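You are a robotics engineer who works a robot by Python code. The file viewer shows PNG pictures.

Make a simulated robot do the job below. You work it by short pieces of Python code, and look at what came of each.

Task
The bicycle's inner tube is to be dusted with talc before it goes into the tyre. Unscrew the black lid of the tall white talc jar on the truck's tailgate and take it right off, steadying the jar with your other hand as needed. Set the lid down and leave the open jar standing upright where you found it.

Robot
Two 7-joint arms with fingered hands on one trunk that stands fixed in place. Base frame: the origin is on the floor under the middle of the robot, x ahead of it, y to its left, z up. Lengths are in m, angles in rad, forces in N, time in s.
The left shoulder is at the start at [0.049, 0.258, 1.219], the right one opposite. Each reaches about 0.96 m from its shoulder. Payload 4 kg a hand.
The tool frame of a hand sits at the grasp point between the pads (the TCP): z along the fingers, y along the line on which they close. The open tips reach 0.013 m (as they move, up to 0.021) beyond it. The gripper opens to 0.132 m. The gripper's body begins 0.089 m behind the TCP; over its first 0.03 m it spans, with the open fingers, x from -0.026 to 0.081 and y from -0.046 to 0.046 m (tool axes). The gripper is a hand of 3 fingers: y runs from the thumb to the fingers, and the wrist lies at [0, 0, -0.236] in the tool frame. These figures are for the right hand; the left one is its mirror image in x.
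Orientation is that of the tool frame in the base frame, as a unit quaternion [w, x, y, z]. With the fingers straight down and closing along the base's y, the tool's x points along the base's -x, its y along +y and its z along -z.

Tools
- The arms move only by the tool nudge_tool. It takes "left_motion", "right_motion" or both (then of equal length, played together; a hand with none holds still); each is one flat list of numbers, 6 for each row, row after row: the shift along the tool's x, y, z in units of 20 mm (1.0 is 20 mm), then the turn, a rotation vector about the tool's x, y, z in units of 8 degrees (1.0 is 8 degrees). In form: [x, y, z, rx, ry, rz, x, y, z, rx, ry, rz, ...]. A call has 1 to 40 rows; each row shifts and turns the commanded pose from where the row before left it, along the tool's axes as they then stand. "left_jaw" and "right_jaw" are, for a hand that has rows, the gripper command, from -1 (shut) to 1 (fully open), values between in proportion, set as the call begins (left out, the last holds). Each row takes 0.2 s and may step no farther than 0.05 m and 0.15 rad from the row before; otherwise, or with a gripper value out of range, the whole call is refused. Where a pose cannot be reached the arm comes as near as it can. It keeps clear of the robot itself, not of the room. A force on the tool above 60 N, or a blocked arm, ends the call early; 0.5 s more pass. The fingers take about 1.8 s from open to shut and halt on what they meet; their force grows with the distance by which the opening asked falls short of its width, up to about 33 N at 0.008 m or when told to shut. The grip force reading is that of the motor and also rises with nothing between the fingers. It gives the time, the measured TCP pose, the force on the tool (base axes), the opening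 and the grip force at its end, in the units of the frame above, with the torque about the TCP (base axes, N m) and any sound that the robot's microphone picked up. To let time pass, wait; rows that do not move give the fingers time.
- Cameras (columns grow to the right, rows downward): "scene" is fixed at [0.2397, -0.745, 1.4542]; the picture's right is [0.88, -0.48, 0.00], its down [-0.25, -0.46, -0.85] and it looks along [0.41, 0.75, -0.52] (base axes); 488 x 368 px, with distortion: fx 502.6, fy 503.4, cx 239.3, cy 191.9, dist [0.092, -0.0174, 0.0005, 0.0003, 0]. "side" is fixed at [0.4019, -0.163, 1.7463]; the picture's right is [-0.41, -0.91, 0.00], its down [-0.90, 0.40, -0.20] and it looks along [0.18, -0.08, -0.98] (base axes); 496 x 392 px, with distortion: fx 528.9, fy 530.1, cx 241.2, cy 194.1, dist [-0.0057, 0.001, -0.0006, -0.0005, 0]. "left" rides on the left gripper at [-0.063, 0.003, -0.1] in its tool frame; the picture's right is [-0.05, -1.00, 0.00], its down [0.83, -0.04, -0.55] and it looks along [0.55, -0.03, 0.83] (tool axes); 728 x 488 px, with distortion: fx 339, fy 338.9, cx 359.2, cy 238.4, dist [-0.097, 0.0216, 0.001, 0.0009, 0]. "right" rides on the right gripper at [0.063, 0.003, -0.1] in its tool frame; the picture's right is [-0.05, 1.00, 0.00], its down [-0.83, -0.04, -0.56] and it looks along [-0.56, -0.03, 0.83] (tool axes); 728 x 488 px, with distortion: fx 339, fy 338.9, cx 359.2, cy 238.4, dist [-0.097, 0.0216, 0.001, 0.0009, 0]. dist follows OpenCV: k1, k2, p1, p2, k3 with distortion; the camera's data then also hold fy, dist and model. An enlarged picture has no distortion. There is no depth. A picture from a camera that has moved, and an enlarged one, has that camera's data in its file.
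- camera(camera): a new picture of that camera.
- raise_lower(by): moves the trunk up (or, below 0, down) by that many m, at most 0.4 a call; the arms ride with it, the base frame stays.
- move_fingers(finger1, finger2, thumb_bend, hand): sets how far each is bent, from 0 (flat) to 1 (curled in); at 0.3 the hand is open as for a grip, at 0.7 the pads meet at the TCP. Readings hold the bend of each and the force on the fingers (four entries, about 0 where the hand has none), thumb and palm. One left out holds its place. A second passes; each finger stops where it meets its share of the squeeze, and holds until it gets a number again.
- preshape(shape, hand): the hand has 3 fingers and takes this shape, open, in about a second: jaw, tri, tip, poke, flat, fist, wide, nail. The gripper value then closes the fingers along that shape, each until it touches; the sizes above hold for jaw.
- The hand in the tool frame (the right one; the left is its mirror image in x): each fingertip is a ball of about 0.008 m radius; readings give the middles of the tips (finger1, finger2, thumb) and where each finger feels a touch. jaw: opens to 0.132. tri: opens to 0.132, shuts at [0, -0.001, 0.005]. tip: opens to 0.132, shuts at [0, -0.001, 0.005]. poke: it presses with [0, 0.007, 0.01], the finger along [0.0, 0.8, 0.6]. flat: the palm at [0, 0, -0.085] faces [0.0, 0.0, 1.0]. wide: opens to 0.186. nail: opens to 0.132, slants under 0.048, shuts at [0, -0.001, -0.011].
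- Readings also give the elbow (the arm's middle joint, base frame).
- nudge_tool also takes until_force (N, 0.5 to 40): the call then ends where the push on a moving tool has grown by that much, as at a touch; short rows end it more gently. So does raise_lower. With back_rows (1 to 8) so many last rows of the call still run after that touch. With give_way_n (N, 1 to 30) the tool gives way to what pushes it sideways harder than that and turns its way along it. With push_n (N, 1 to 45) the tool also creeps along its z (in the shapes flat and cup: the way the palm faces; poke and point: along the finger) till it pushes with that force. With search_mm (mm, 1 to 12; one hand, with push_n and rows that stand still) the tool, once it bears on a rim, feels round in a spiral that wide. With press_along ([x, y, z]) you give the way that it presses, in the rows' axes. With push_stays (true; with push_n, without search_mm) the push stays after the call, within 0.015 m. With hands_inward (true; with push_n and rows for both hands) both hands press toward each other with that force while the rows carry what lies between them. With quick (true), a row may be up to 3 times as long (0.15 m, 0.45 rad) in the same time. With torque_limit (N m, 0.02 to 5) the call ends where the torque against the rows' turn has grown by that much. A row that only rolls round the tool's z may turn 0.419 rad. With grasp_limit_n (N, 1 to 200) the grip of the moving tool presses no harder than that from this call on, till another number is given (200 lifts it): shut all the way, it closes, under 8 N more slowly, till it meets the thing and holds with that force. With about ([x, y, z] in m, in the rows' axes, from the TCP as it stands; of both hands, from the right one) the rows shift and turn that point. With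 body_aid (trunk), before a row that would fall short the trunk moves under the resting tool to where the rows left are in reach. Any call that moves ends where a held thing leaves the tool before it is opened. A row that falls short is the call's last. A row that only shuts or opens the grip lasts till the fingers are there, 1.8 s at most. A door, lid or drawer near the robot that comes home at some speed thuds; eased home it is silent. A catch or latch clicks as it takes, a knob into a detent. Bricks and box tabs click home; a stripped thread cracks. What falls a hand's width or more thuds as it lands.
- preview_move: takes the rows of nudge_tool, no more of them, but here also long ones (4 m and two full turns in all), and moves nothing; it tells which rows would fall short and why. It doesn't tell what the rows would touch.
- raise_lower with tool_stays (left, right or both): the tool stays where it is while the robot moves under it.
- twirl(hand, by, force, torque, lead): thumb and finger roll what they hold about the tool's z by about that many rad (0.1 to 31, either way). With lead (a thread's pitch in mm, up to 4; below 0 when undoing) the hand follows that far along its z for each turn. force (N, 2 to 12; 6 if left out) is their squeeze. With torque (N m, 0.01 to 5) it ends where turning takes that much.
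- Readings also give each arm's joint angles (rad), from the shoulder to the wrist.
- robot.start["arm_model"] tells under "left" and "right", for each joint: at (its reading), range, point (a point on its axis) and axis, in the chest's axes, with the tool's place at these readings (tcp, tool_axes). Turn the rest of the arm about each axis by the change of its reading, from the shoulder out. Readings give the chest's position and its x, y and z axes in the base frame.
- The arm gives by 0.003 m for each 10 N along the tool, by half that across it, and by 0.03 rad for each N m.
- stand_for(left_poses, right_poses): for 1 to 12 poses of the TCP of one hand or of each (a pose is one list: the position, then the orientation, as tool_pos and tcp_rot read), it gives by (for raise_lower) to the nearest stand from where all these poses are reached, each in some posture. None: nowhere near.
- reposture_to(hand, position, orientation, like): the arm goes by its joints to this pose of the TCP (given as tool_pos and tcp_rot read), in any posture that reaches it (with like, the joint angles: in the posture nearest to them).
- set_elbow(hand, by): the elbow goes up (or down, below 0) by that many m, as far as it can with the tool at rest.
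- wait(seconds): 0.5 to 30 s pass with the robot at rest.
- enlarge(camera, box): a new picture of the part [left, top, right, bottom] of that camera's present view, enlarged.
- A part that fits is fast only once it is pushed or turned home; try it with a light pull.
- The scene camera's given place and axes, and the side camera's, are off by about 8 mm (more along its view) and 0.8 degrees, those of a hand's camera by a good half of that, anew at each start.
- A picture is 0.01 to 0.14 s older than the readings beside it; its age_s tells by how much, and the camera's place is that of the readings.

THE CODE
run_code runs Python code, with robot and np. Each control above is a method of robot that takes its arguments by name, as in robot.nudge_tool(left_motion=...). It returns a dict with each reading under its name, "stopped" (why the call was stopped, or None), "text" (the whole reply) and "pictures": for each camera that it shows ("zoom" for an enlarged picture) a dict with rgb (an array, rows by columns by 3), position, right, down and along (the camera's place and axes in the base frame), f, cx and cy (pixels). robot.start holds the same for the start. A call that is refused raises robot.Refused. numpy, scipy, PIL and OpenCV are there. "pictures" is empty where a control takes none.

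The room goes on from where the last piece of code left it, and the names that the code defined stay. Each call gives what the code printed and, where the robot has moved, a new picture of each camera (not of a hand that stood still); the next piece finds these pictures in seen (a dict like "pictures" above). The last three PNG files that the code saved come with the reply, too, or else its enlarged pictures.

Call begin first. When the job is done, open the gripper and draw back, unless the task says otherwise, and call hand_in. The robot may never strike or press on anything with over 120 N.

Request:
begin()

```text
The code runs in /workdir/runs/start0.
t: 0.0
left_tool_pos: [0.49, -0.0039, 1.155]
left_tcp_rot: [-0.001, -0.001, 1.0, 0.0]
left_ft_force: [-0.1, 0.0, 0.0]
left_torque: [-0.01, -0.02, 0.0]
left_opening: 0.132
left_gripper_force: 0.0
left_shape: jaw
left_bend: [0.3, 0.3, 0.3]
left_finger forces: [0.0, 0.0, 0.0, 0.0, 0.0, 0.1]
left_fingertips: [[-0.0114, 0.074, 0.0042], [0.0118, 0.0742, 0.0048], [0.0, -0.075, 0.004]]
left_joint angles: [1.901, 0.335, -1.4, 1.447, -1.396, 1.829, -0.419]
left_elbow: [0.3728, 0.3421, 1.294]
right_tool_pos: [0.4186, -0.3801, 1.1609]
right_tcp_rot: [-0.001, 0.0, 1.0, 0.001]
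right_ft_force: [-0.2, 0.0, 0.7]
right_torque: [-0.02, 0.0, 0.03]
right_opening: 0.132
right_gripper_force: 0.0
right_shape: jaw
right_bend: [0.3, 0.3, 0.3]
right_finger forces: [0.0, 0.0, 0.0, 0.1, 0.0, 0.0]
right_fingertips: [[0.0116, 0.0742, 0.0048], [-0.0122, 0.074, 0.0043], [0.0005, -0.075, 0.0039]]
right_joint angles: [0.136, 2.159, 0.112, 1.904, -0.974, 1.494, 1.909]
right_elbow: [0.0762, -0.5393, 1.411]
trunk travel left (down, up): [-0.25, 0.212]
chest position: [0.0134, -0.0019, 1.2217]
chest axes: [[0.9929, 0.0004, -0.1192], [-0.0002, 1.0, 0.0015], [0.1192, -0.0014, 0.9929]]
at 0 s; pictures: scene, right, left, side
```

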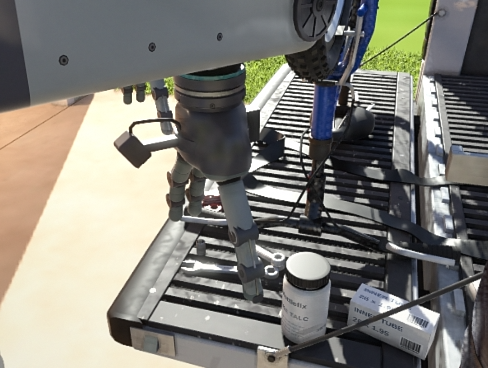

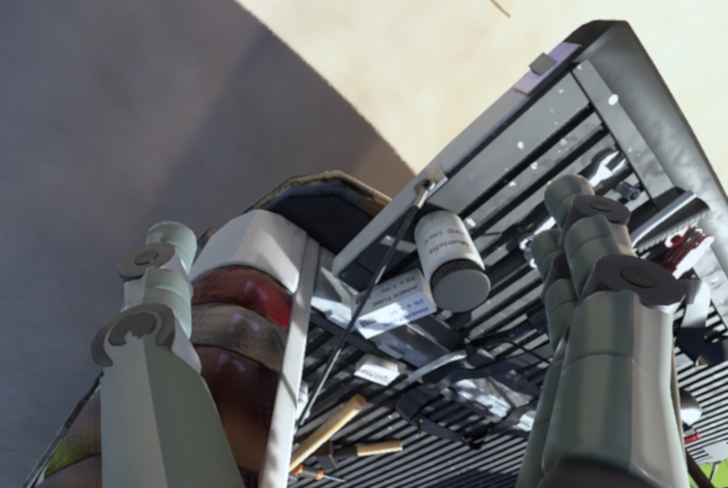

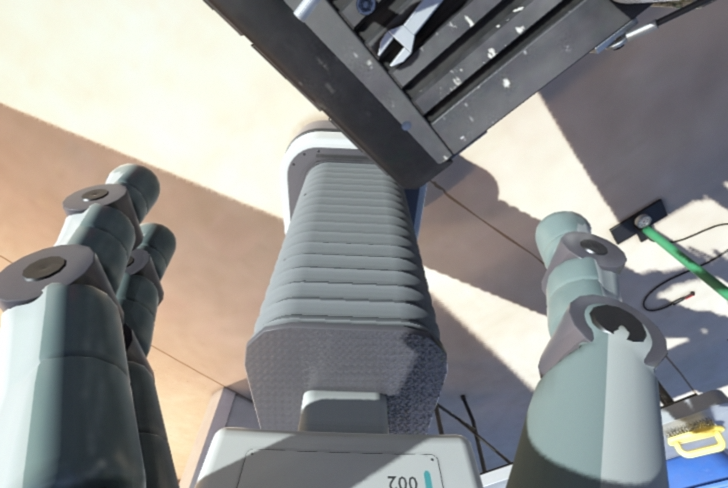

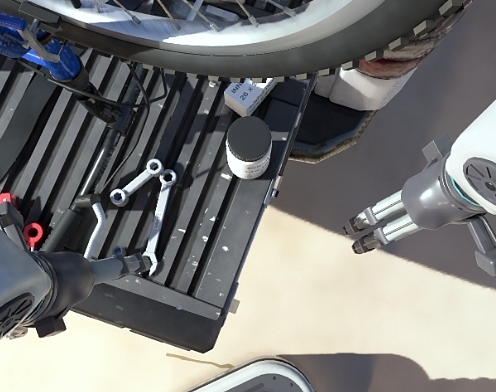

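```python
from PIL import Image
import json
s=robot.start
print([k for k in s.keys()])
print(s['arm_model'])
for c,p in s['pictures'].items():
    print(c,{k:(v if k!='rgb' else v.shape) for k,v in p.items()})
for c in ['scene','side','right']:
    im=Image.fromarray(s['pictures'][c]['rgb']); im=im.resize((im.width*2,im.height*2),Image.LANCZOS); im.save(f'{c}_0.png')
```

```text
['stopped', 'text', 't', 'left_tool_pos', 'left_tcp_rot', 'left_ft_force', 'left_torque', 'left_opening', 'left_gripper_force', 'left_shape', 'left_bend', 'left_finger forces', 'left_fingertips', 'left_joint angles', 'left_elbow', 'right_tool_pos', 'right_tcp_rot', 'right_ft_force', 'right_torque', 'right_opening', 'right_gripper_force', 'right_shape', 'right_bend', 'right_finger forces', 'right_fingertips', 'right_joint angles', 'right_elbow', 'trunk travel left (down, up)', 'chest position', 'chest axes', 'pictures', 'arm_model']
{'left': {'at': [1.89997, 0.33458, -1.40063, 1.44635, -1.39696, 1.82928, -0.41853], 'range': [[-1.15192, 2.96706], [-0.40143, 2.56563], [-2.56563, 2.56563], [0.03491, 2.51327], [-2.86234, 2.86234], [-2.00713, 2.00713], [-3.00197, 3.00197]], 'point': [[0.0357, 0.1864, 0.0003], [0.0357, 0.26, 0.0002], [0.1267, 0.2935, 0.0315], [0.3469, 0.3423, 0.1131], [0.4166, 0.2511, 0.1579], [0.4486, 0.0011, 0.2275], [0.4552, 0.001, 0.1729]], 'axis': [[-0.0002, -1.0, 0.0015], [-0.3265, 0.0014, 0.9452], [-0.8928, -0.3287, -0.3079], [0.3743, -0.1614, -0.9131], [-0.3594, 0.8825, -0.3033], [0.9067, 0.4071, 0.1102], [-0.1216, 0.002, 0.9926]], 'slides': [False, False, False, False, False, False, False], 'tcp': [0.4773, 0.0006, -0.0071], 'tool_axes': [[-0.9926, -0.0008, -0.1216], [-0.0006, 1.0, -0.0021], [0.1216, -0.002, -0.9926]]}, 'right': {'at': [0.13596, 2.15967, 0.11205, 1.90468, -0.97389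, 1.49313, 1.90904], 'range': [[-1.15192, 2.96706], [-0.40143, 2.56563], [-2.56563, 2.56563], [0.03491, 2.51327], [-2.86234, 2.86234], [-2.00713, 2.00713], [-3.00197, 3.00197]], 'point': [[0.0357, -0.1828, 0.0008], [0.0356, -0.2564, 0.0009], [0.0278, -0.341, 0.0571], [0.04, -0.5366, 0.1954], [0.1601, -0.5212, 0.2185], [0.3774, -0.376, 0.2251], [0.3841, -0.3761, 0.1705]], 'axis': [[-0.0002, -1.0, 0.0015], [-0.9903, 0.0, -0.139], [-0.0773, -0.8308, 0.5512], [-0.2254, 0.5531, 0.802], [0.9429, 0.331, 0.0367], [-0.3295, 0.9432, -0.0422], [0.1216, -0.002, -0.9926]], 'slides': [False, False, False, False, False, False, False], 'tcp': [0.4061, -0.3764, -0.0095], 'tool_axes': [[-0.9926, -0.0004, -0.1216], [-0.0001, 1.0, -0.002], [0.1216, -0.002, -0.9926]]}}
scene {'position': array([ 0.2397, -0.745 ,  1.4542]), 'right': array([ 0.8798, -0.4754,  0.    ]), 'down': array([-0.2485, -0.4597, -0.8526]), 'along': array([ 0.4053,  0.7501, -0.5226]), 'f': 502.6, 'cx': 239.3, 'cy': 191.9, 'fy': 503.4, 'dist': array([ 0.092 , -0.0174,  0.0005,  0.0003,  0.    ]), 'model': 'radial', 'age_s': 0.054, 'rgb': (368, 488, 3)}
right {'position': array([ 0.3569, -0.3772,  1.262 ]), 'right': array([ 0.0507,  0.9987, -0.    ]), 'down': array([ 0.831 , -0.0422,  0.5546]), 'along': array([ 0.5539, -0.0281, -0.8321]), 'f': 339.0, 'cx': 359.2, 'cy': 238.4, 'fy': 338.9, 'dist': array([-0.097 ,  0.0216,  0.001 ,  0.0009,  0.    ]), 'model': 'radial', 'age_s': 0.026, 'rgb': (488, 728, 3)}
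left {'position': array([5.5400e-01, 9.0000e-04, 1.2554e+00]), 'right': array([ 5.310e-02, -9.986e-01, -4.000e-04]), 'down': array([-0.8293, -0.0443,  0.5571]), 'along': array([-0.5564, -0.0292, -0.8305]), 'f': 339.0, 'cx': 359.2, 'cy': 238.4, 'fy': 338.9, 'dist': array([-0.097 ,  0.0216,  0.001 ,  0.0009,  0.    ]), 'model': 'radial', 'age_s': 0.045, 'rgb': (488, 728, 3)}
side {'position': array([ 0.4019, -0.163 ,  1.7463]), 'right': array([-0.4074, -0.9132,  0.    ]), 'down': array([-0.8953,  0.3995, -0.197 ]), 'along': array([ 0.1799, -0.0803, -0.9804]), 'f': 528.9, 'cx': 241.2, 'cy': 194.1, 'fy': 530.1, 'dist': array([-0.0057,  0.001 , -0.0006, -0.0005,  0.    ]), 'model': 'radial', 'age_s': 0.018, 'rgb': (392, 496, 3)}
at 0 s; pictures: scene_0.png, side_0.png, right_0.png
```

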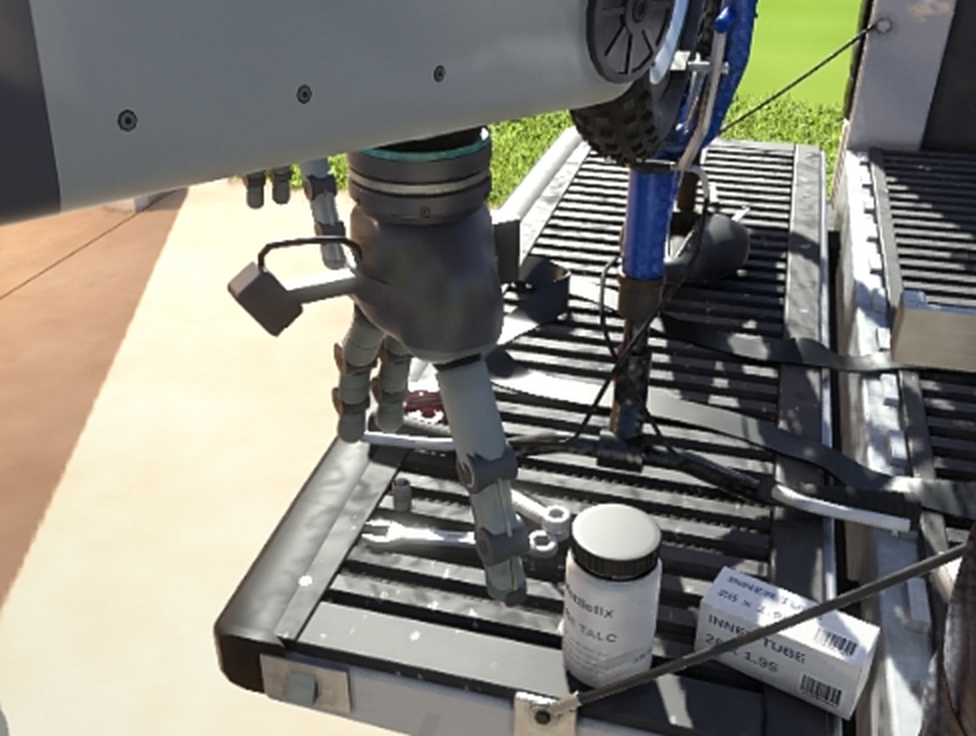

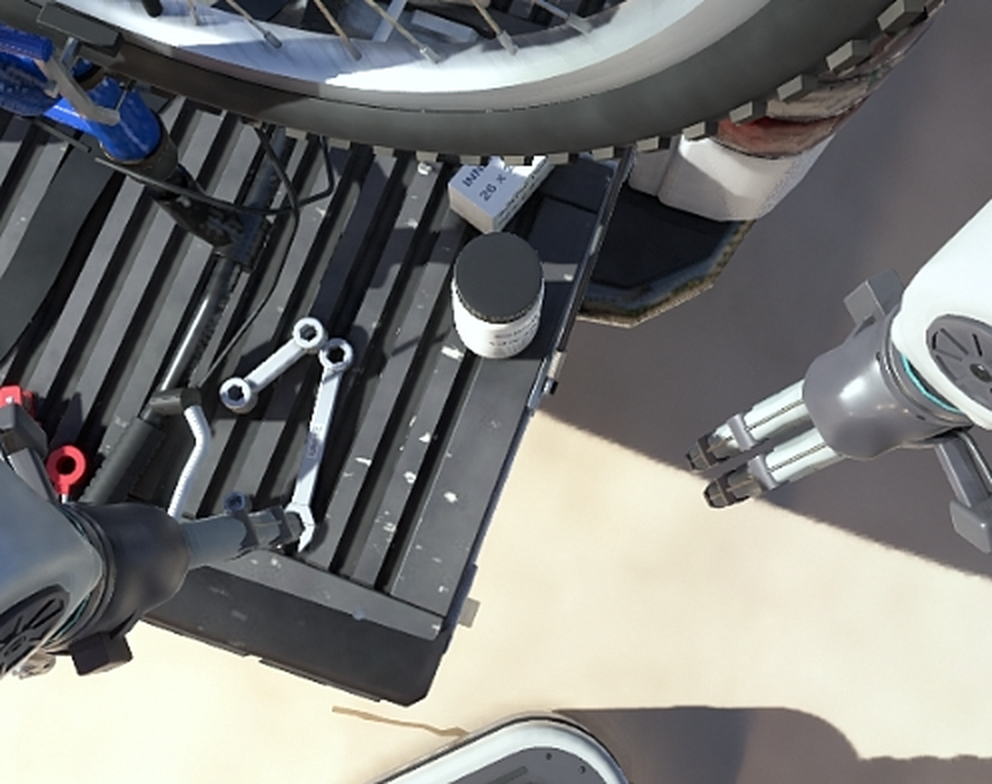

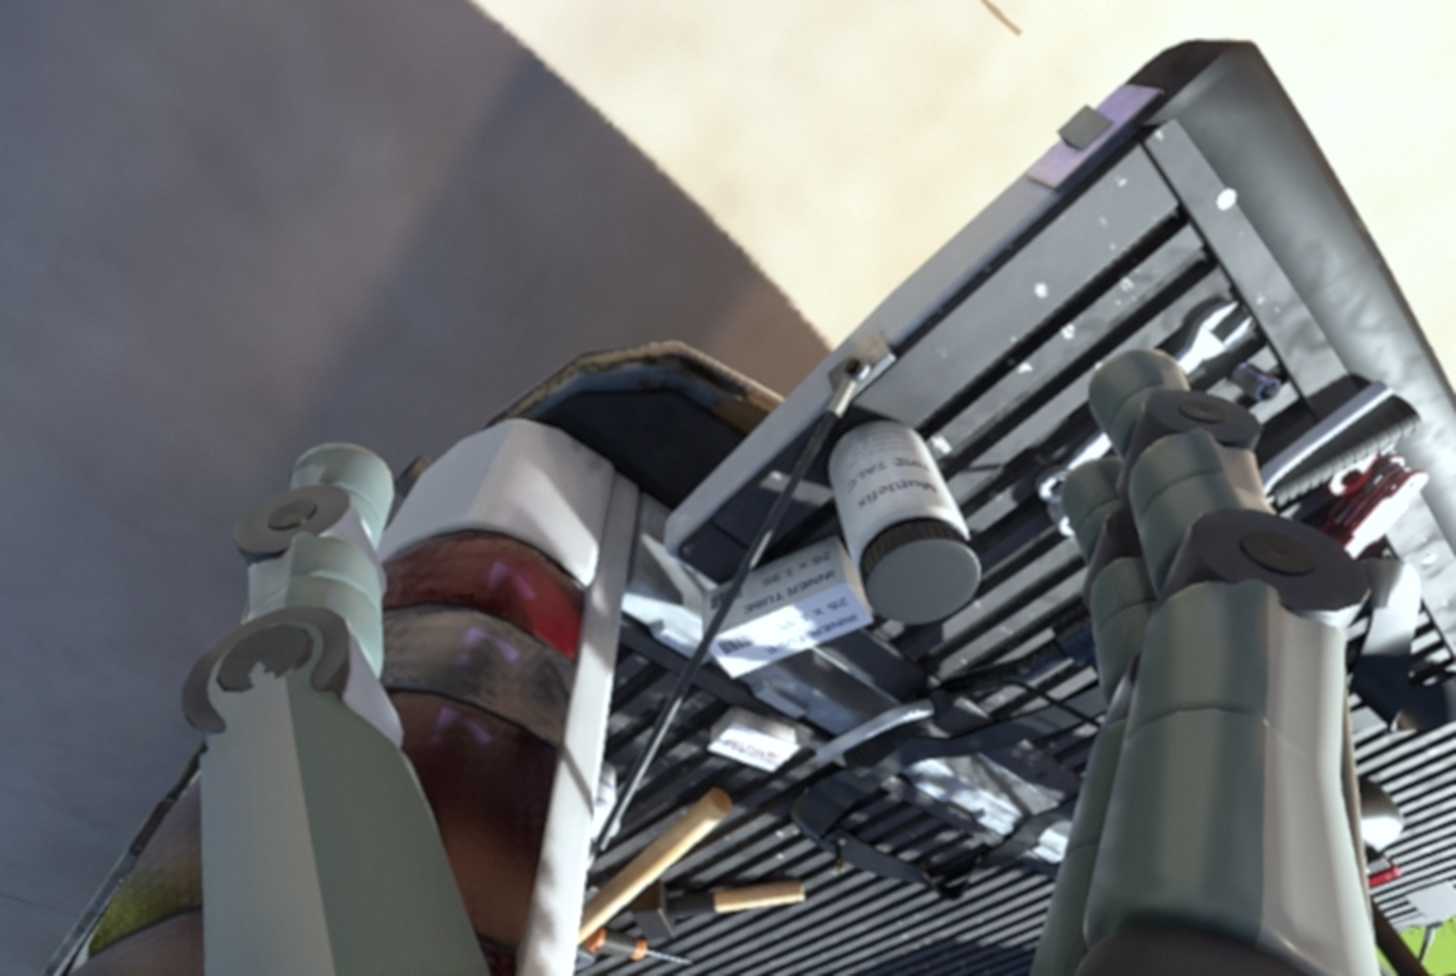

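```python
import cv2
from scipy.spatial.transform import Rotation as R
def ray(p,u,v):
    K=np.array([[p['f'],0,p['cx']],[0,p.get('fy',p['f']),p['cy']],[0,0,1.]])
    d=np.array(p.get('dist',np.zeros(5)),float) if p.get('dist',None) is not None else np.zeros(5)
    x,y=cv2.undistortPoints(np.array([[[u,v]]],float),K,d)[0,0]
    r=np.array(p['right'])*x+np.array(p['down'])*y+np.array(p['along'])
    return np.array(p['position'],float),r/np.linalg.norm(r)
def tri(*obs):
    A=np.zeros((3,3));b=np.zeros(3);rs=[]
    for p,u,v in obs:
        o,r=ray(p,u,v);M=np.eye(3)-np.outer(r,r);A+=M;b+=M@o;rs.append((o,M))
    X=np.linalg.solve(A,b)
    return X.round(4),[round(float(np.linalg.norm(M@(X-o))),4) for o,M in rs]
def onz(p,u,v,z):
    o,r=ray(p,u,v);return (o+r*(z-o[2])/r[2]).round(4)
def proj(p,X):
    X=np.atleast_2d(np.array(X,float))-p['position']
    c=np.stack([X@p['right'],X@p['down'],X@p['along']],1)
    K=np.array([[p['f'],0,p['cx']],[0,p.get('fy',p['f']),p['cy']],[0,0,1.]])
    d=np.array(p.get('dist',np.zeros(5)),float) if p.get('dist',None) is not None else np.zeros(5)
    return cv2.projectPoints(c,np.zeros(3),np.zeros(3),K,d)[0][:,0]
P0=s['pictures'];sc,sd,rt=P0['scene'],P0['side'],P0['right']
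h=lambda p,u,v:(p,(u-.5)/2,(v-.5)/2)
print('lid top',tri(h(sc,615,532),h(sd,498,274),h(rt,922,581)))
print('cable anchor',tri(h(sc,543,716),h(sd,550,385),h(rt,853,369)))
print('latch',tri(h(sc,303,686),h(sd,470,612),h(rt,1083,127)))
print('spot',tri(h(sc,305,581),h(sd,358,613),h(rt,1226,198)))
print('socket',tri(h(sc,402,485),h(sd,236,502),h(rt,1268,385)))
print('box corner',tri(h(sc,727,568),h(sd,449,183),h(rt,872,622)))
z1=robot.enlarge(camera='scene',box=[250,220,450,368])
z2=robot.enlarge(camera='side',box=[180,60,330,210])
z3=robot.enlarge(camera='right',box=[370,160,540,340])
```

```text
lid top (array([ 0.6193, -0.2739,  0.9682]), [0.0109, 0.0023, 0.0088])
cable anchor (array([ 0.5494, -0.294 ,  0.8254]), [0.0105, 0.0003, 0.0103])
latch (array([ 0.4006, -0.1475,  0.7911]), [0.0076, 0.0027, 0.01])
spot (array([ 0.4381, -0.0606,  0.8239]), [0.0097, 0.0019, 0.0112])
socket (array([ 0.5608, -0.0058,  0.8523]), [0.0098, 0.0012, 0.0088])
box corner (array([ 0.733 , -0.2799,  0.89  ]), [0.0104, 0.002, 0.0085])
at 0 s; pictures: 002_zoom.png, 003_zoom.png, 004_zoom.png
```

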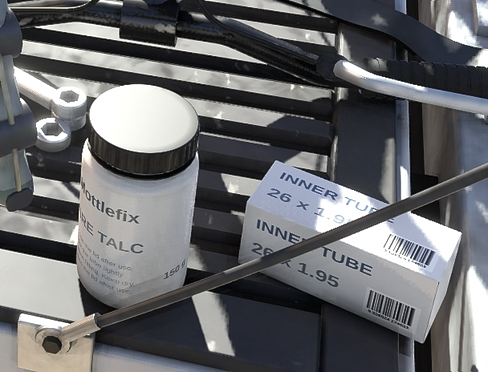

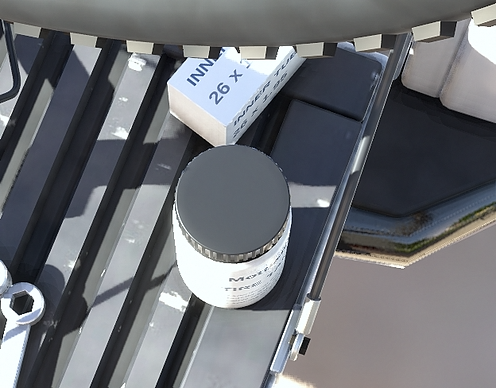

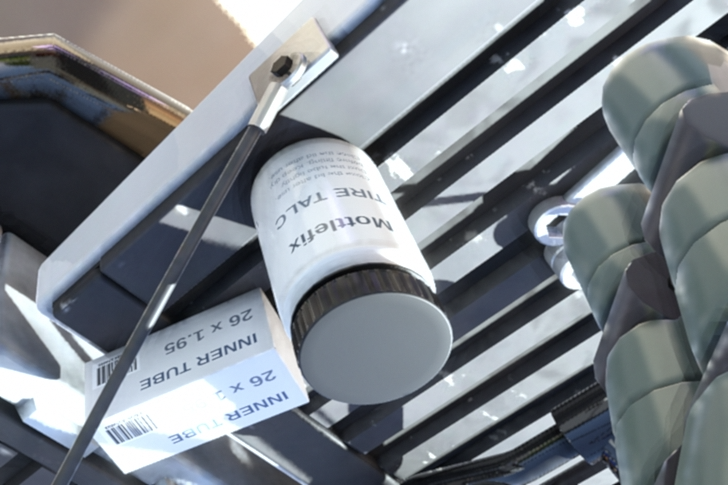

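```python
print('stem',tri(h(sc,622,450),h(sd,240,245)))
print('headtube bottom',tri(h(sc,642,278),h(sd,140,150)))
print('ring1',tri(h(sc,556,514),h(sd,309,331)),'ring2',tri(h(sc,541,542),h(sd,336,352)))
print('brake lever end',tri(h(sc,910,524),h(rt,925,708)))
print('corner',tri(h(sc,218,628),h(sd,425,700),h(rt,1250,42)))
# cable: planes
def plane(p,a,b):
    o,r1=ray(p,*a);_,r2=ray(p,*b);n=np.cross(r1,r2);return o,n/np.linalg.norm(n)
o1,n1=plane(sc,(290,350),(486,275));o2,n2=plane(rt,(418,207),(302,424))
d=np.cross(n1,n2);d/=np.linalg.norm(d);print('cable dir',d)
stem=tri(h(sc,622,450),h(sd,240,245))[0]
for ang in [40,45,50]:
  n=np.array([np.cos(np.radians(-ang)),np.sin(np.radians(-ang)),0])
  print(ang)
  for u,v in [(60,50),(130,68),(200,78),(260,81),(330,72),(400,48),(470,3)]:
    o,r=ray(sd,u,v);t=((stem-0.025*n-o)@n)/(r@n);print((o+t*r).round(3))
```

```text
stem (array([ 0.7578, -0.0929,  0.8766]), [0.0041, 0.0041])
headtube bottom (array([ 0.7813, -0.0681,  1.0487]), [0.0032, 0.0032])
ring1 (array([ 0.67  , -0.1162,  0.8465]), [0.0063, 0.0063]) ring2 (array([ 0.6462, -0.1299,  0.832 ]), [0.0071, 0.0071])
brake lever end (array([ 1.1971, -0.1164,  0.6326]), [0.0021, 0.0021])
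corner (array([ 0.3508, -0.083 ,  0.8297]), [0.009, 0.0041, 0.0125])
cable dir [-0.56320471  0.50728261 -0.65227664]
40
[ 0.726 -0.092  1.212]
[ 0.674 -0.154  1.215]
[ 0.622 -0.215  1.239]
[ 0.582 -0.263  1.271]
[ 0.544 -0.309  1.328]
[ 0.518 -0.34   1.394]
[ 0.504 -0.357  1.462]
45
[ 0.723 -0.092  1.217]
[ 0.661 -0.154  1.24 ]
[ 0.604 -0.211  1.281]
[ 0.563 -0.252  1.322]
[ 0.526 -0.29   1.382]
[ 0.501 -0.314  1.445]
[ 0.488 -0.327  1.506]
50
[ 0.718 -0.093  1.225]
[ 0.645 -0.155  1.271]
[ 0.584 -0.206  1.328]
[ 0.542 -0.241  1.376]
[ 0.507 -0.271  1.437]
[ 0.485 -0.289  1.494]
[ 0.473 -0.299  1.547]
at 0 s; pictures: none, as the robot has not moved
```

```python
last=dict(s)
def Q(q): return R.from_quat([q[1],q[2],q[3],q[0]])
def toq(r):
    x=r.as_quat();return [float(x[3]),float(x[0]),float(x[1]),float(x[2])]
def pose(hand): return np.array(last[hand+'_tool_pos'],float),Q(last[hand+'_tcp_rot'])
def upd(r):
    global last
    for k,v in r.items():
        if k!='pictures': last[k]=v
    return r
def rows_between(p0,r0,p1,r1,step=0.02,astep=0.1,n=None):
    dp=np.array(p1)-p0;rv=(r0.inv()*r1).as_rotvec()
    if n is None: n=max(1,int(np.ceil(max(np.linalg.norm(dp)/step,np.linalg.norm(rv)/astep))))
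    out=[];r=r0
    for i in range(n):
        out+=list(r.inv().apply(dp/n)/0.02)+list(rv/n/np.radians(8))
        r=r*R.from_rotvec(rv/n)
    return [float(x) for x in out]
def show(r,hands=('left','right')):
    print('t',r.get('t'),'stopped',r.get('stopped'))
    for hd in hands:
        if hd+'_tool_pos' in r:
            print(hd,'pos',r[hd+'_tool_pos'],'q',r[hd+'_tcp_rot'],'F',r[hd+'_ft_force'],'T',r[hd+'_torque'],'open',r[hd+'_opening'],'gf',r[hd+'_gripper_force'])
            print('   ff',r.get(hd+'_finger forces'),'j',r.get(hd+'_joint angles'),'elb',r.get(hd+'_elbow'))
def go(hand,p1,r1=None,step=0.02,astep=0.1,jaw=None,preview=False,**kw):
    p0,r0=pose(hand)
    if r1 is None:r1=r0
    rows=rows_between(p0,r0,p1,r1,step,astep)
    if preview:
        r=robot.preview_move(**{hand+'_motion':rows});print(r['text']);return r
    a={hand+'_motion':rows}
    if jaw is not None:a[hand+'_jaw']=jaw
    r=upd(robot.nudge_tool(**a,**kw));show(r,[hand]);return r
def frame(z,x):
    z=np.array(z,float);z/=np.linalg.norm(z);x=np.array(x,float);x=x-z*(x@z);x/=np.linalg.norm(x)
    return R.from_matrix(np.stack([x,np.cross(z,x),z],1))
def sph(az,el):
    az,el=np.radians([az,el]);return np.array([np.cos(az)*np.cos(el),np.sin(az)*np.cos(el),np.sin(el)])
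rr=frame(sph(15,-35),[0,0,-1])
go('right',[0.36,-0.45,1.05],rr,preview=True)
```

```text
every row is in reach
right fingertips at the last pose, as now bent (base frame): [[0.338, -0.378, 1.039], [0.351, -0.374, 1.059], [0.382, -0.52, 1.05]]
at 0 s; pictures: scene, side
```

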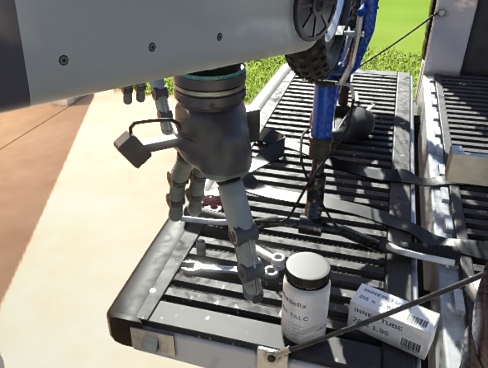

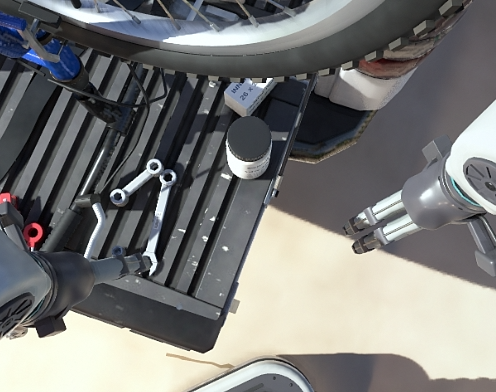

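```python
r=go('right',[0.36,-0.45,1.05],rr)
P1=r['pictures'];print(P1.keys())
```

```text
t 2.5 stopped None
right pos [0.3603, -0.4479, 1.0513] q [0.459, -0.117, 0.878, 0.061] F [0.7, 0.6, -0.1] T [-0.03, -0.03, 0.01] open 0.132 gf 0.0
   ff [0.1, 0.0, 0.0, 0.0, 0.1, 0.1] j [1.616, 2.482, -1.763, 2.395, -1.107, 0.511, 0.829] elb [-0.1992, -0.4906, 1.2308]
dict_keys([])
at 2 s; pictures: scene, right, side
```

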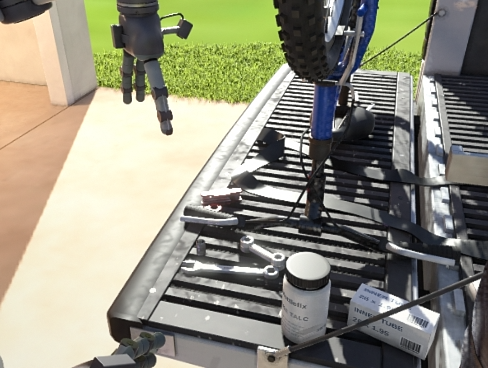

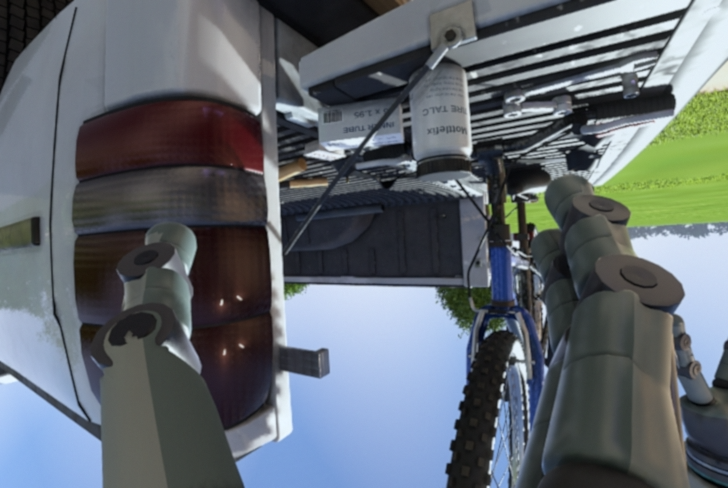

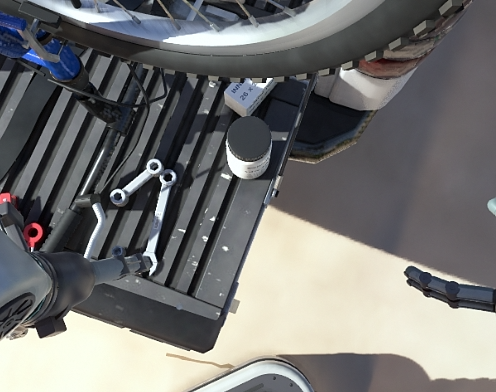

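```python
P1=dict(seen)
for c in ['scene','right']:
    im=Image.fromarray(P1[c]['rgb']); im=im.resize((im.width*2,im.height*2),Image.LANCZOS)
    im.save(f'{c}_1.png')
zr1=robot.enlarge(camera='right',box=[380,10,540,200])['pictures']['zoom']
Image.fromarray(zr1['rgb']).save('zr1.png')
print({k:(v if k!='rgb' else v.shape) for k,v in zr1.items()})
print({k:(v if k!='rgb' else v.shape) for k,v in P1['right'].items()})
```

```text
{'position': array([ 0.2465, -0.4776,  1.0576]), 'right': array([-0.2321,  0.9717,  0.0435]), 'down': array([ 0.0289, -0.0379,  0.9989]), 'along': array([ 0.9722,  0.2332, -0.0193]), 'f': 795.9, 'cx': 112.3, 'cy': 575.7, 'age_s': 0.019, 'rgb': (485, 728, 3)}
{'position': array([ 0.2465, -0.4776,  1.0576]), 'right': array([-0.2321,  0.9717,  0.0435]), 'down': array([ 0.0289, -0.0379,  0.9989]), 'along': array([ 0.9722,  0.2332, -0.0193]), 'f': 339.0, 'cx': 359.2, 'cy': 238.4, 'fy': 338.9, 'dist': array([-0.097 ,  0.0216,  0.001 ,  0.0009,  0.    ]), 'model': 'radial', 'age_s': 0.019, 'rgb': (488, 728, 3)}
at 2 s; pictures: scene_1.png, right_1.png, zr1.png
```

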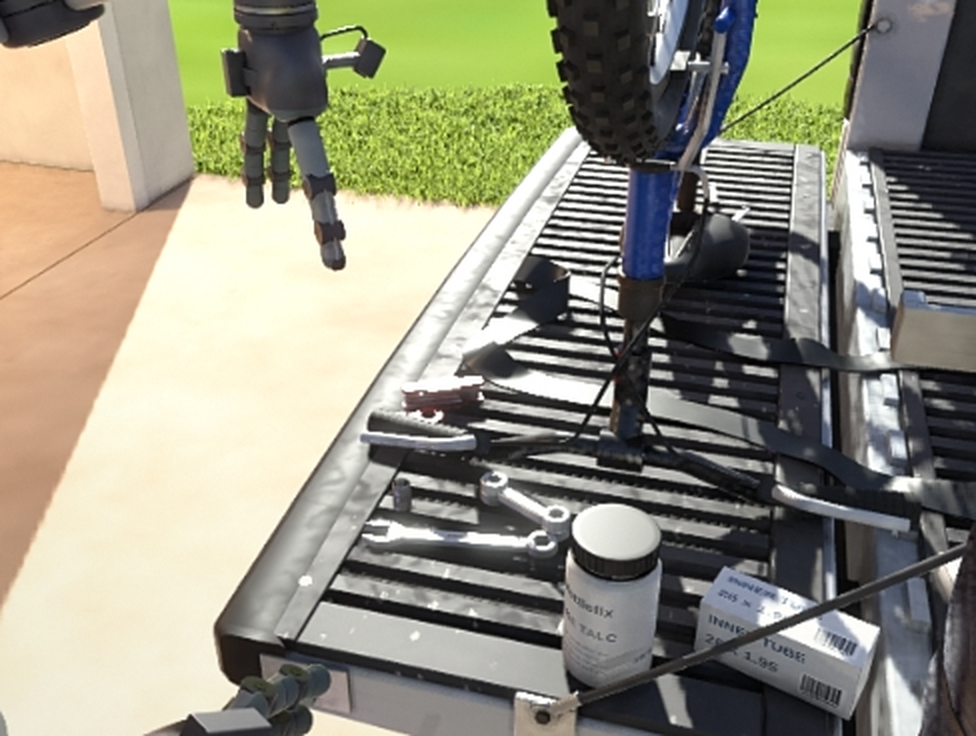

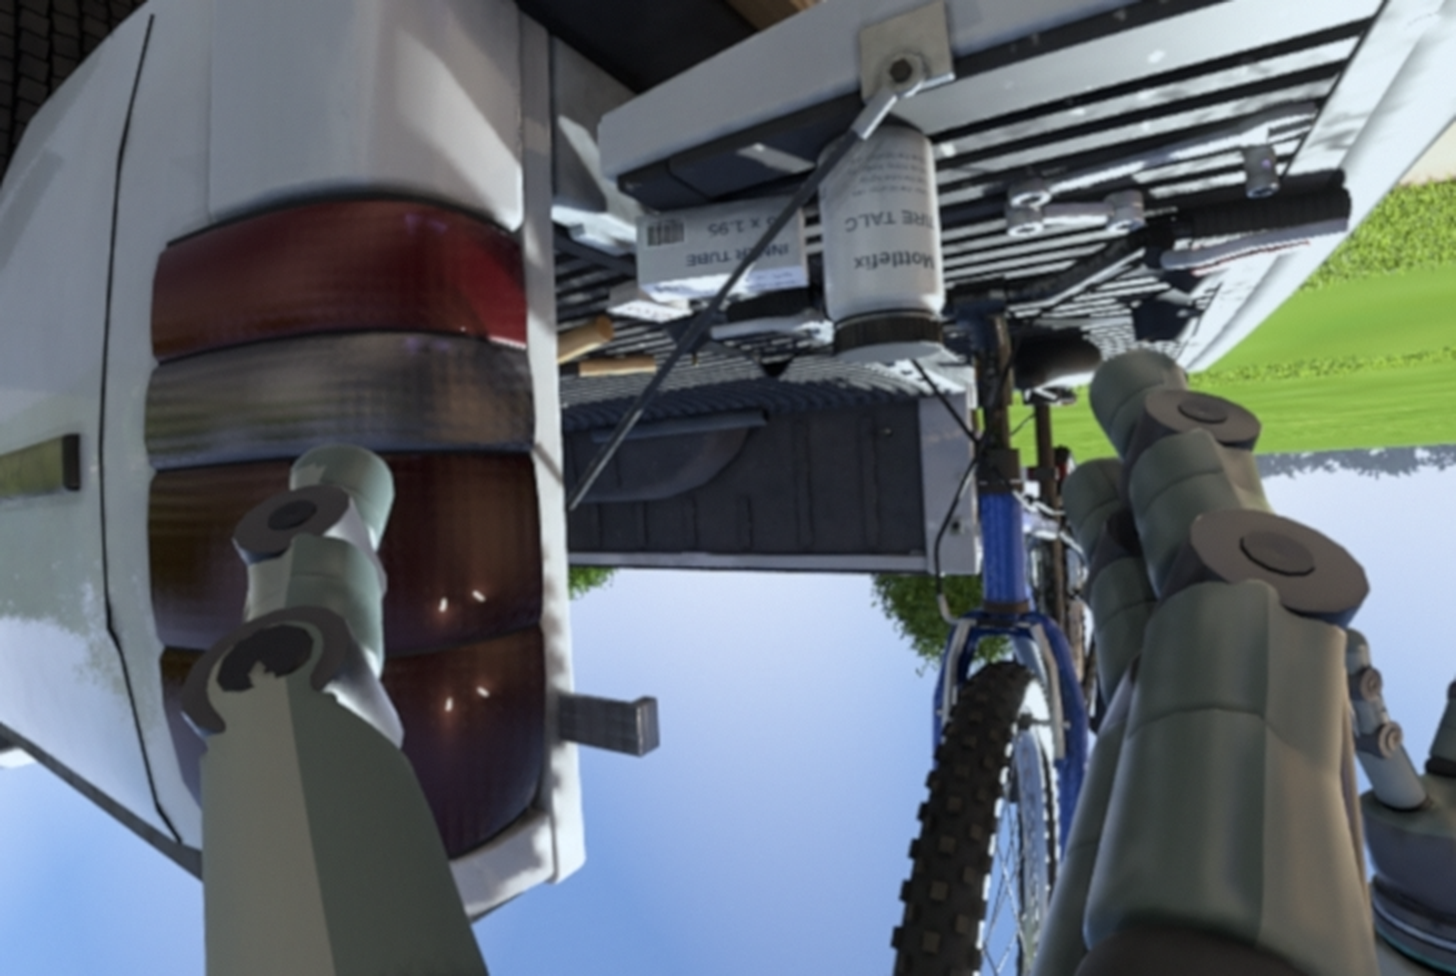

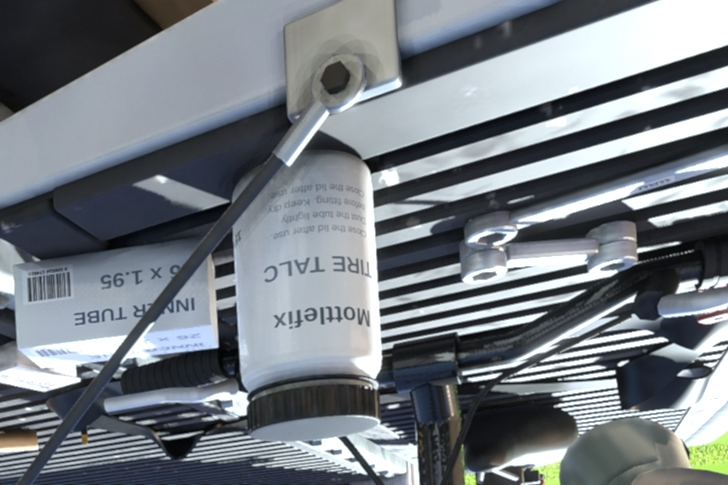

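```python
from scipy.optimize import least_squares
r1=P1['right']
sil=[h(sc,*x) for x in [(548,5),(553,55),(568,105),(590,148),(630,166)]]+[h(r1,*x) for x in [(895,945),(903,880),(925,790),(950,715),(975,675),(1005,662)]]+[h(sd,*x) for x in [(130,95),(260,130),(400,155),(520,160),(660,142),(800,94),(935,8)]]
sil2=[h(r1,*x) for x in [(982,945),(985,860),(996,780)]]
rays=[ray(*o) for o in sil+sil2]
th=np.linspace(0,2*np.pi,720)
def ring(x):
    c=x[:3];a=x[3];Rr=x[4]
    e=np.array([np.cos(a),np.sin(a),0])
    return c+Rr*(np.cos(th)[:,None]*e+np.sin(th)[:,None]*np.array([0,0,1]))
def res(x):
    pts=ring(x);out=[]
    for o,r in rays:
        d=pts-o;dd=np.linalg.norm(d-np.outer(d@r,r),axis=1);out.append(dd.min()-x[5])
    out.append((x[4]-0.305)*0.2);out.append((x[5]-0.026)*1)
    return out
f=least_squares(res,[0.73,-0.1,1.52,np.radians(45),0.305,0.026],diff_step=1e-3)
print(f.x.round(3),np.degrees(f.x[3]),np.round(f.fun,3));W=f.x
wp=ring(W)
for p in wp[360:560:15]:print(p.round(3))
z3p=z3['pictures']['zoom'];z1p=z1['pictures']['zoom'];z2p=z2['pictures']['zoom']
print('lid',tri((z3p,374,349),(zr1,314,429)),tri((z3p,374,349),(zr1,314,429),(z2p,233,199),(z1p,144,117)),tri((z2p,233,199),(z1p,144,117)))
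print('bolt',tri((z3p,282,66),(zr1,335,76)),tri((z2p,301,345),(z1p,51,344)))
```

```text
[ 0.71  -0.147  1.5    0.793  0.27   0.023] 45.46115852532662 [ 0.009  0.01   0.008  0.005 -0.    -0.001  0.001  0.001  0.001 -0.
 -0.005  0.005 -0.001 -0.005 -0.008 -0.008 -0.005  0.001 -0.    -0.005
 -0.007 -0.007 -0.003]
[ 0.521 -0.339  1.499]
[ 0.523 -0.337  1.463]
[ 0.528 -0.332  1.429]
[ 0.536 -0.324  1.395]
[ 0.547 -0.313  1.364]
[ 0.561 -0.298  1.334]
[ 0.578 -0.282  1.308]
[ 0.596 -0.263  1.285]
[ 0.617 -0.242  1.265]
[ 0.639 -0.219  1.25 ]
[ 0.663 -0.195  1.239]
[ 0.687 -0.171  1.232]
[ 0.712 -0.145  1.23 ]
[ 0.736 -0.12   1.233]
lid (array([ 0.6235, -0.2753,  0.9776]), [0.0003, 0.0003]) (array([ 0.617 , -0.2765,  0.9751]), [0.0064, 0.0044, 0.0037, 0.0117]) (array([ 0.6184, -0.2734,  0.9611]), [0.0047, 0.0047])
bolt (array([ 0.5523, -0.2959,  0.8395]), [0.0001, 0.0001]) (array([ 0.544 , -0.2939,  0.8191]), [0.0042, 0.0042])
at 2 s; pictures: none, as the robot has not moved
```

```python
AM=s['arm_model']
def fk(hand,q,full=False):
    m=AM[hand];Rm=np.eye(3);t=np.zeros(3);pts=[]
    for i in range(7):
        p=np.array(m['point'][i]);a=np.array(m['axis'][i]);a=a/np.linalg.norm(a)
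        pts.append(Rm@p+t)
        Ri=R.from_rotvec(a*(q[i]-m['at'][i])).as_matrix()
        t=Rm@(p-Ri@p)+t;Rm=Rm@Ri
    C=np.array(last['chest axes']).T;c=np.array(last['chest position'])
    P=c+C@(Rm@np.array(m['tcp'])+t);Rt=C@Rm@np.array(m['tool_axes']).T
    if full:return P,R.from_matrix(Rt),np.array([c+C@p for p in pts])
    return P,R.from_matrix(Rt)
print(fk('right',last['right_joint angles'])[0],last['right_tool_pos'],last['chest position'],last['chest axes'])
def iks(hand,p,r,n=40,seed=0):
    rg=np.array(AM[hand]['range']);rs=np.random.RandomState(seed);out=[]
    mid=rg.mean(1);half=(rg[:,1]-rg[:,0])/2
    for k in range(n):
        q0=mid+half*rs.uniform(-.8,.8,7)
        def f(q):
            P,Rt=fk(hand,q);return np.r_[(P-p)*10,(Rt.inv()*r).as_rotvec()*3,0.02*((q-mid)/half)**3]
        o=least_squares(f,q0,bounds=(rg[:,0],rg[:,1]),max_nfev=60)
        if np.linalg.norm(o.fun[:6])<0.02 and not any(np.abs(o.x-x).max()<0.3 for x in out):out.append(o.x)
    return out
# top-down map
J=np.array([0.622,-0.275,0]);U=np.array([0.7071,-0.7071,0]);V=np.array([0.7071,0.7071,0]);Z=np.array([0,0,1.])
def ortho(p,z,name,ur=(-0.4,0.25),vr=(-0.12,0.35),res=0.0006):
    us=np.arange(ur[0],ur[1],res);vs=np.arange(vr[1],vr[0],-res)
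    UU,VV=np.meshgrid(us,vs);X=J+UU[...,None]*U+VV[...,None]*V+z*Z
    px=proj(p,X.reshape(-1,3)).reshape(*UU.shape,2).astype(np.float32)
    im=cv2.remap(p['rgb'],px[...,0],px[...,1],cv2.INTER_CUBIC).copy()
    for u in np.arange(-0.4,0.3,0.1):
        for v in np.arange(-0.1,0.4,0.1):
            c=(int((u-ur[0])/res),int((vr[1]-v)/res));cv2.drawMarker(im,c,(255,0,0),cv2.MARKER_CROSS,10,1);cv2.putText(im,f'{u:.1f},{v:.1f}',c,0,0.4,(255,255,0),1)
    Image.fromarray(im).save(name)
ortho(P1['side'],0.835,'o1.png');ortho(P0['right'],0.84,'o2.png')
for nm,x in [('cam down',Z),('cam up',-Z)]:
    for u in [0,-0.2]:
        rl=frame(sph(-45,-20),x)
        for q in iks('left',J+u*U+0.905*Z,rl,n=12):
            print(nm,u,q.round(2),fk('left',q,True)[2][3].round(3))
```

```text
[ 0.35740536 -0.44741623  1.0525986 ] [0.3603, -0.4479, 1.0513] [0.0114, -0.0026, 1.2215] [[0.993, 0.0003, -0.1181], [-0.0001, 1.0, 0.0018], [0.1181, -0.0018, 0.993]]
cam down 0 [ 0.69 -0.14 -0.78  1.25 -2.86  0.53  1.6 ] [0.246 0.188 0.95 ]
cam down 0 [ 0.99 -0.   -1.5   1.26 -0.24 -0.52 -0.33] [0.309 0.226 1.002]
cam down -0.2 [ 0.03  0.04 -0.53  1.98 -2.77  0.71  1.18] [0.045 0.254 0.877]
cam down -0.2 [ 0.48  0.4  -1.25  1.98 -0.34 -0.7  -0.7 ] [0.172 0.362 0.918]
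cam down -0.2 [ 0.23  0.24 -1.03  2.   -0.23 -0.7  -1.1 ] [0.1   0.312 0.885]
cam up 0 [ 0.69 -0.14 -0.79  1.25 -2.86  0.53 -1.53] [0.247 0.189 0.95 ]
cam up 0 [ 0.69 -0.13 -1.12  1.27 -0.17 -0.53  2.25] [0.24  0.184 0.947]
cam up 0 [ 1.5  -0.05 -2.14  1.25 -0.31 -0.55 -2.58] [0.376 0.215 1.14 ]
cam up -0.2 [ 0.09  0.1  -0.57  1.98 -2.8   0.7  -1.84] [0.064 0.275 0.878]
cam up -0.2 [ 0.15  0.17 -0.96  2.01 -0.19 -0.7   1.9 ] [0.077 0.29  0.88 ]
cam up -0.2 [ 1.55  0.37 -2.25  1.96 -0.47 -0.91 -2.65] [0.366 0.359 1.153]
at 2 s; pictures: o1.png, o2.png
```

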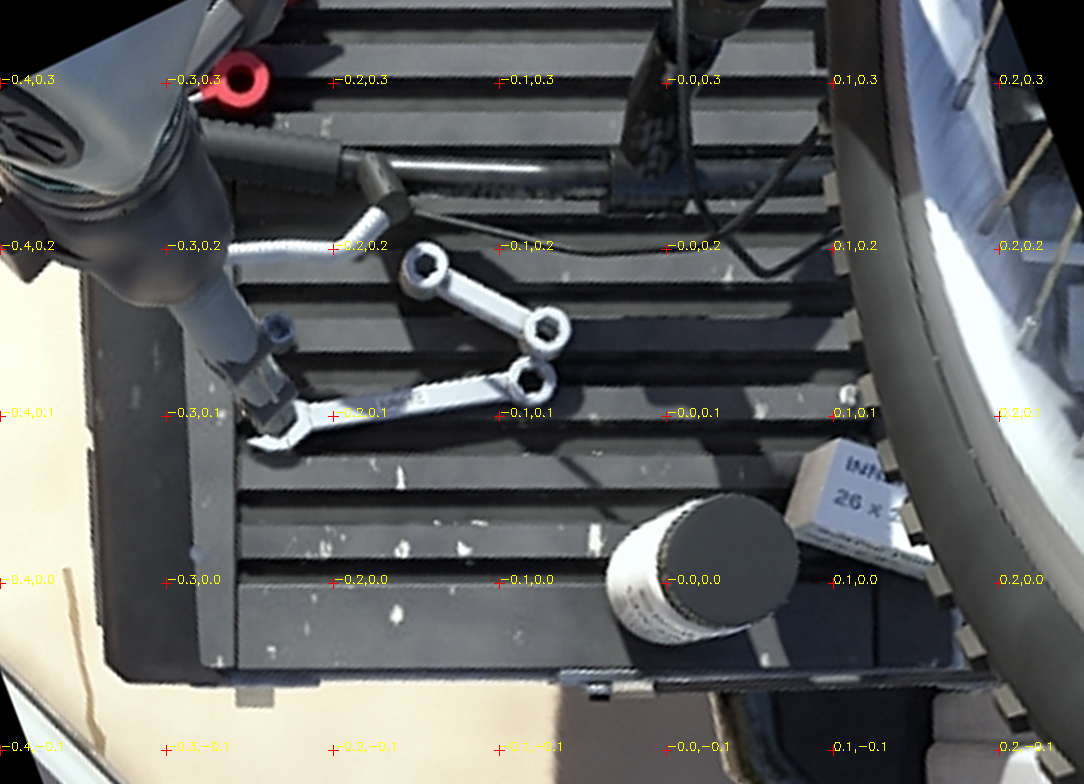

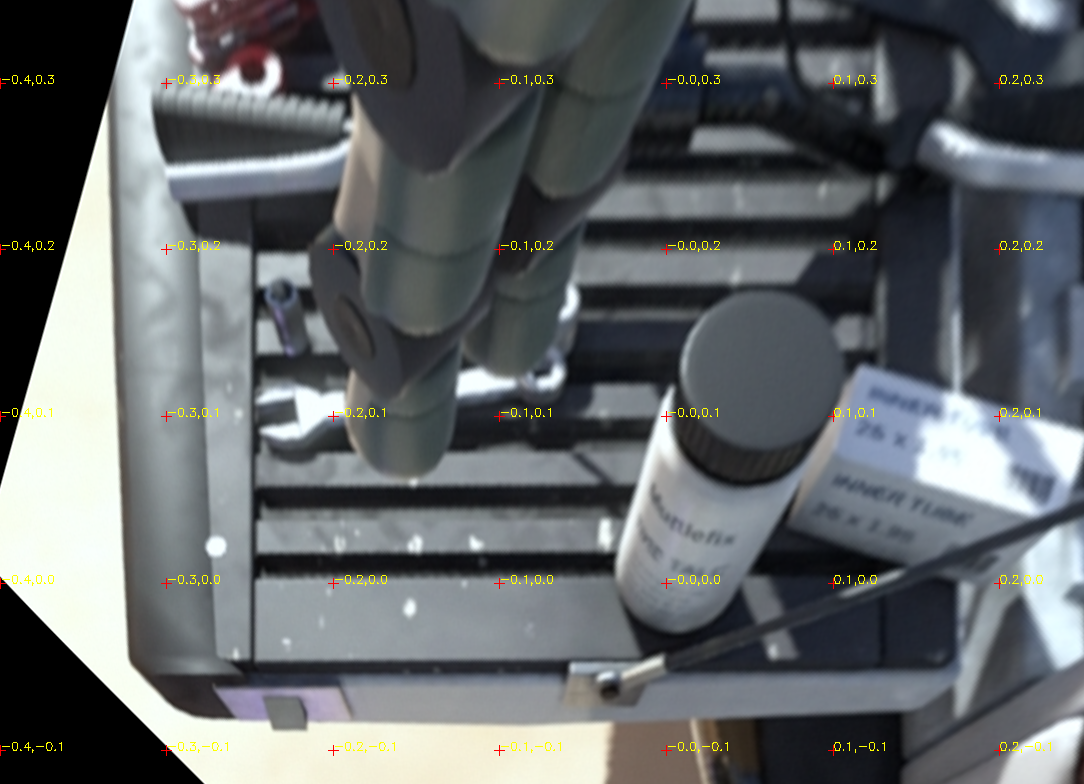

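```python
RL=frame(sph(-52,-12),-Z)
for u in [0,-0.2]:
    for q in iks('left',J+u*U+0.905*Z,RL,n=25):
        pts=fk('left',q,True)[2]
        print(u,q.round(2),'elb',pts[3].round(3),'j5',pts[4].round(3),'wr',pts[5].round(3))
p0,r0=pose('left')
pa=np.array([0.42,-0.03,1.05])
rows=rows_between(p0,r0,pa,RL,0.05,0.15)+rows_between(pa,RL,J-0.15*U+0.905*Z,RL,0.05)+rows_between(J-0.15*U+0.905*Z,RL,J+0.905*Z,RL,0.05)
print(robot.preview_move(left_motion=rows)['text'])
```

```text
0 [ 0.77 -0.05 -0.93  1.12 -2.36  0.23 -1.88] elb [0.266 0.216 0.96 ] j5 [0.357 0.137 0.933] wr [ 0.48  -0.093  0.954]
0 [ 0.64 -0.12 -1.05  1.25 -0.04 -0.29  2.01] elb [0.227 0.189 0.936] j5 [0.299 0.092 0.914] wr [ 0.48  -0.093  0.954]
0 [ 1.46 -0.   -1.84  1.32  2.83  0.47  0.27] elb [0.376 0.227 1.134] j5 [0.428 0.123 1.093] wr [ 0.48  -0.093  0.954]
0 [ 1.3   0.03 -1.89  1.11 -0.93 -0.36 -2.35] elb [0.358 0.239 1.08 ] j5 [0.426 0.154 1.021] wr [ 0.48  -0.093  0.954]
-0.2 [ 0.18  0.26 -0.66  1.87 -2.42  0.44 -2.05] elb [0.093 0.325 0.887] j5 [0.191 0.251 0.878] wr [0.338 0.049 0.954]
-0.2 [ 0.14  0.24 -0.92  2.    0.02 -0.46  1.72] elb [0.075 0.313 0.883] j5 [0.149 0.214 0.882] wr [0.338 0.049 0.954]
-0.2 [ 1.38  0.5  -1.85  2.06  2.75  0.73  0.11] elb [0.342 0.394 1.116] j5 [0.361 0.279 1.075] wr [0.338 0.049 0.954]
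-0.2 [ 1.34  0.5  -2.08  1.85 -0.86 -0.7  -2.58] elb [0.335 0.395 1.098] j5 [0.361 0.299 1.025] wr [0.338 0.049 0.954]
every row is in reach
left fingertips at the last pose, as now bent (base frame): [[0.682, -0.234, 0.916], [0.679, -0.23, 0.893], [0.562, -0.323, 0.904]]
at 2 s; pictures: scene, side
```

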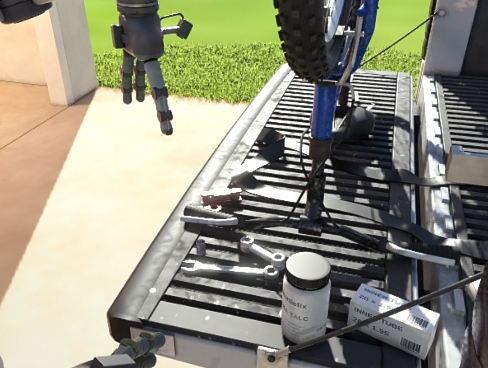

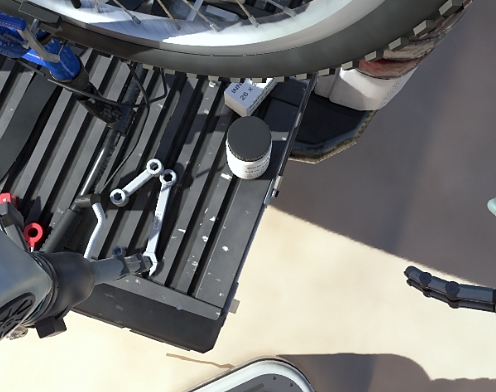

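```python
r=go('left',[0.42,-0.03,1.05],RL,step=0.02,astep=0.08)
print(fk('left',last['left_joint angles'],True)[2].round(3))
```

```text
t 7.7 stopped None
left pos [0.4168, -0.0296, 1.0492] q [0.566, 0.341, 0.697, -0.277] F [0.3, 0.1, -0.7] T [0.01, 0.0, 0.03] open 0.132 gf 0.1
   ff [0.1, 0.0, 0.0, 0.0, 0.1, 0.0] j [1.019, 0.998, -1.168, 2.506, -2.852, 0.618, -0.632] elb [0.2217, 0.5267, 1.1008]
[[0.045 0.185 1.217]
 [0.045 0.259 1.217]
 [0.088 0.344 1.182]
 [0.216 0.528 1.097]
 [0.265 0.416 1.107]
 [0.269 0.154 1.098]
 [0.302 0.112 1.087]]
at 8 s; pictures: scene, left, side
```

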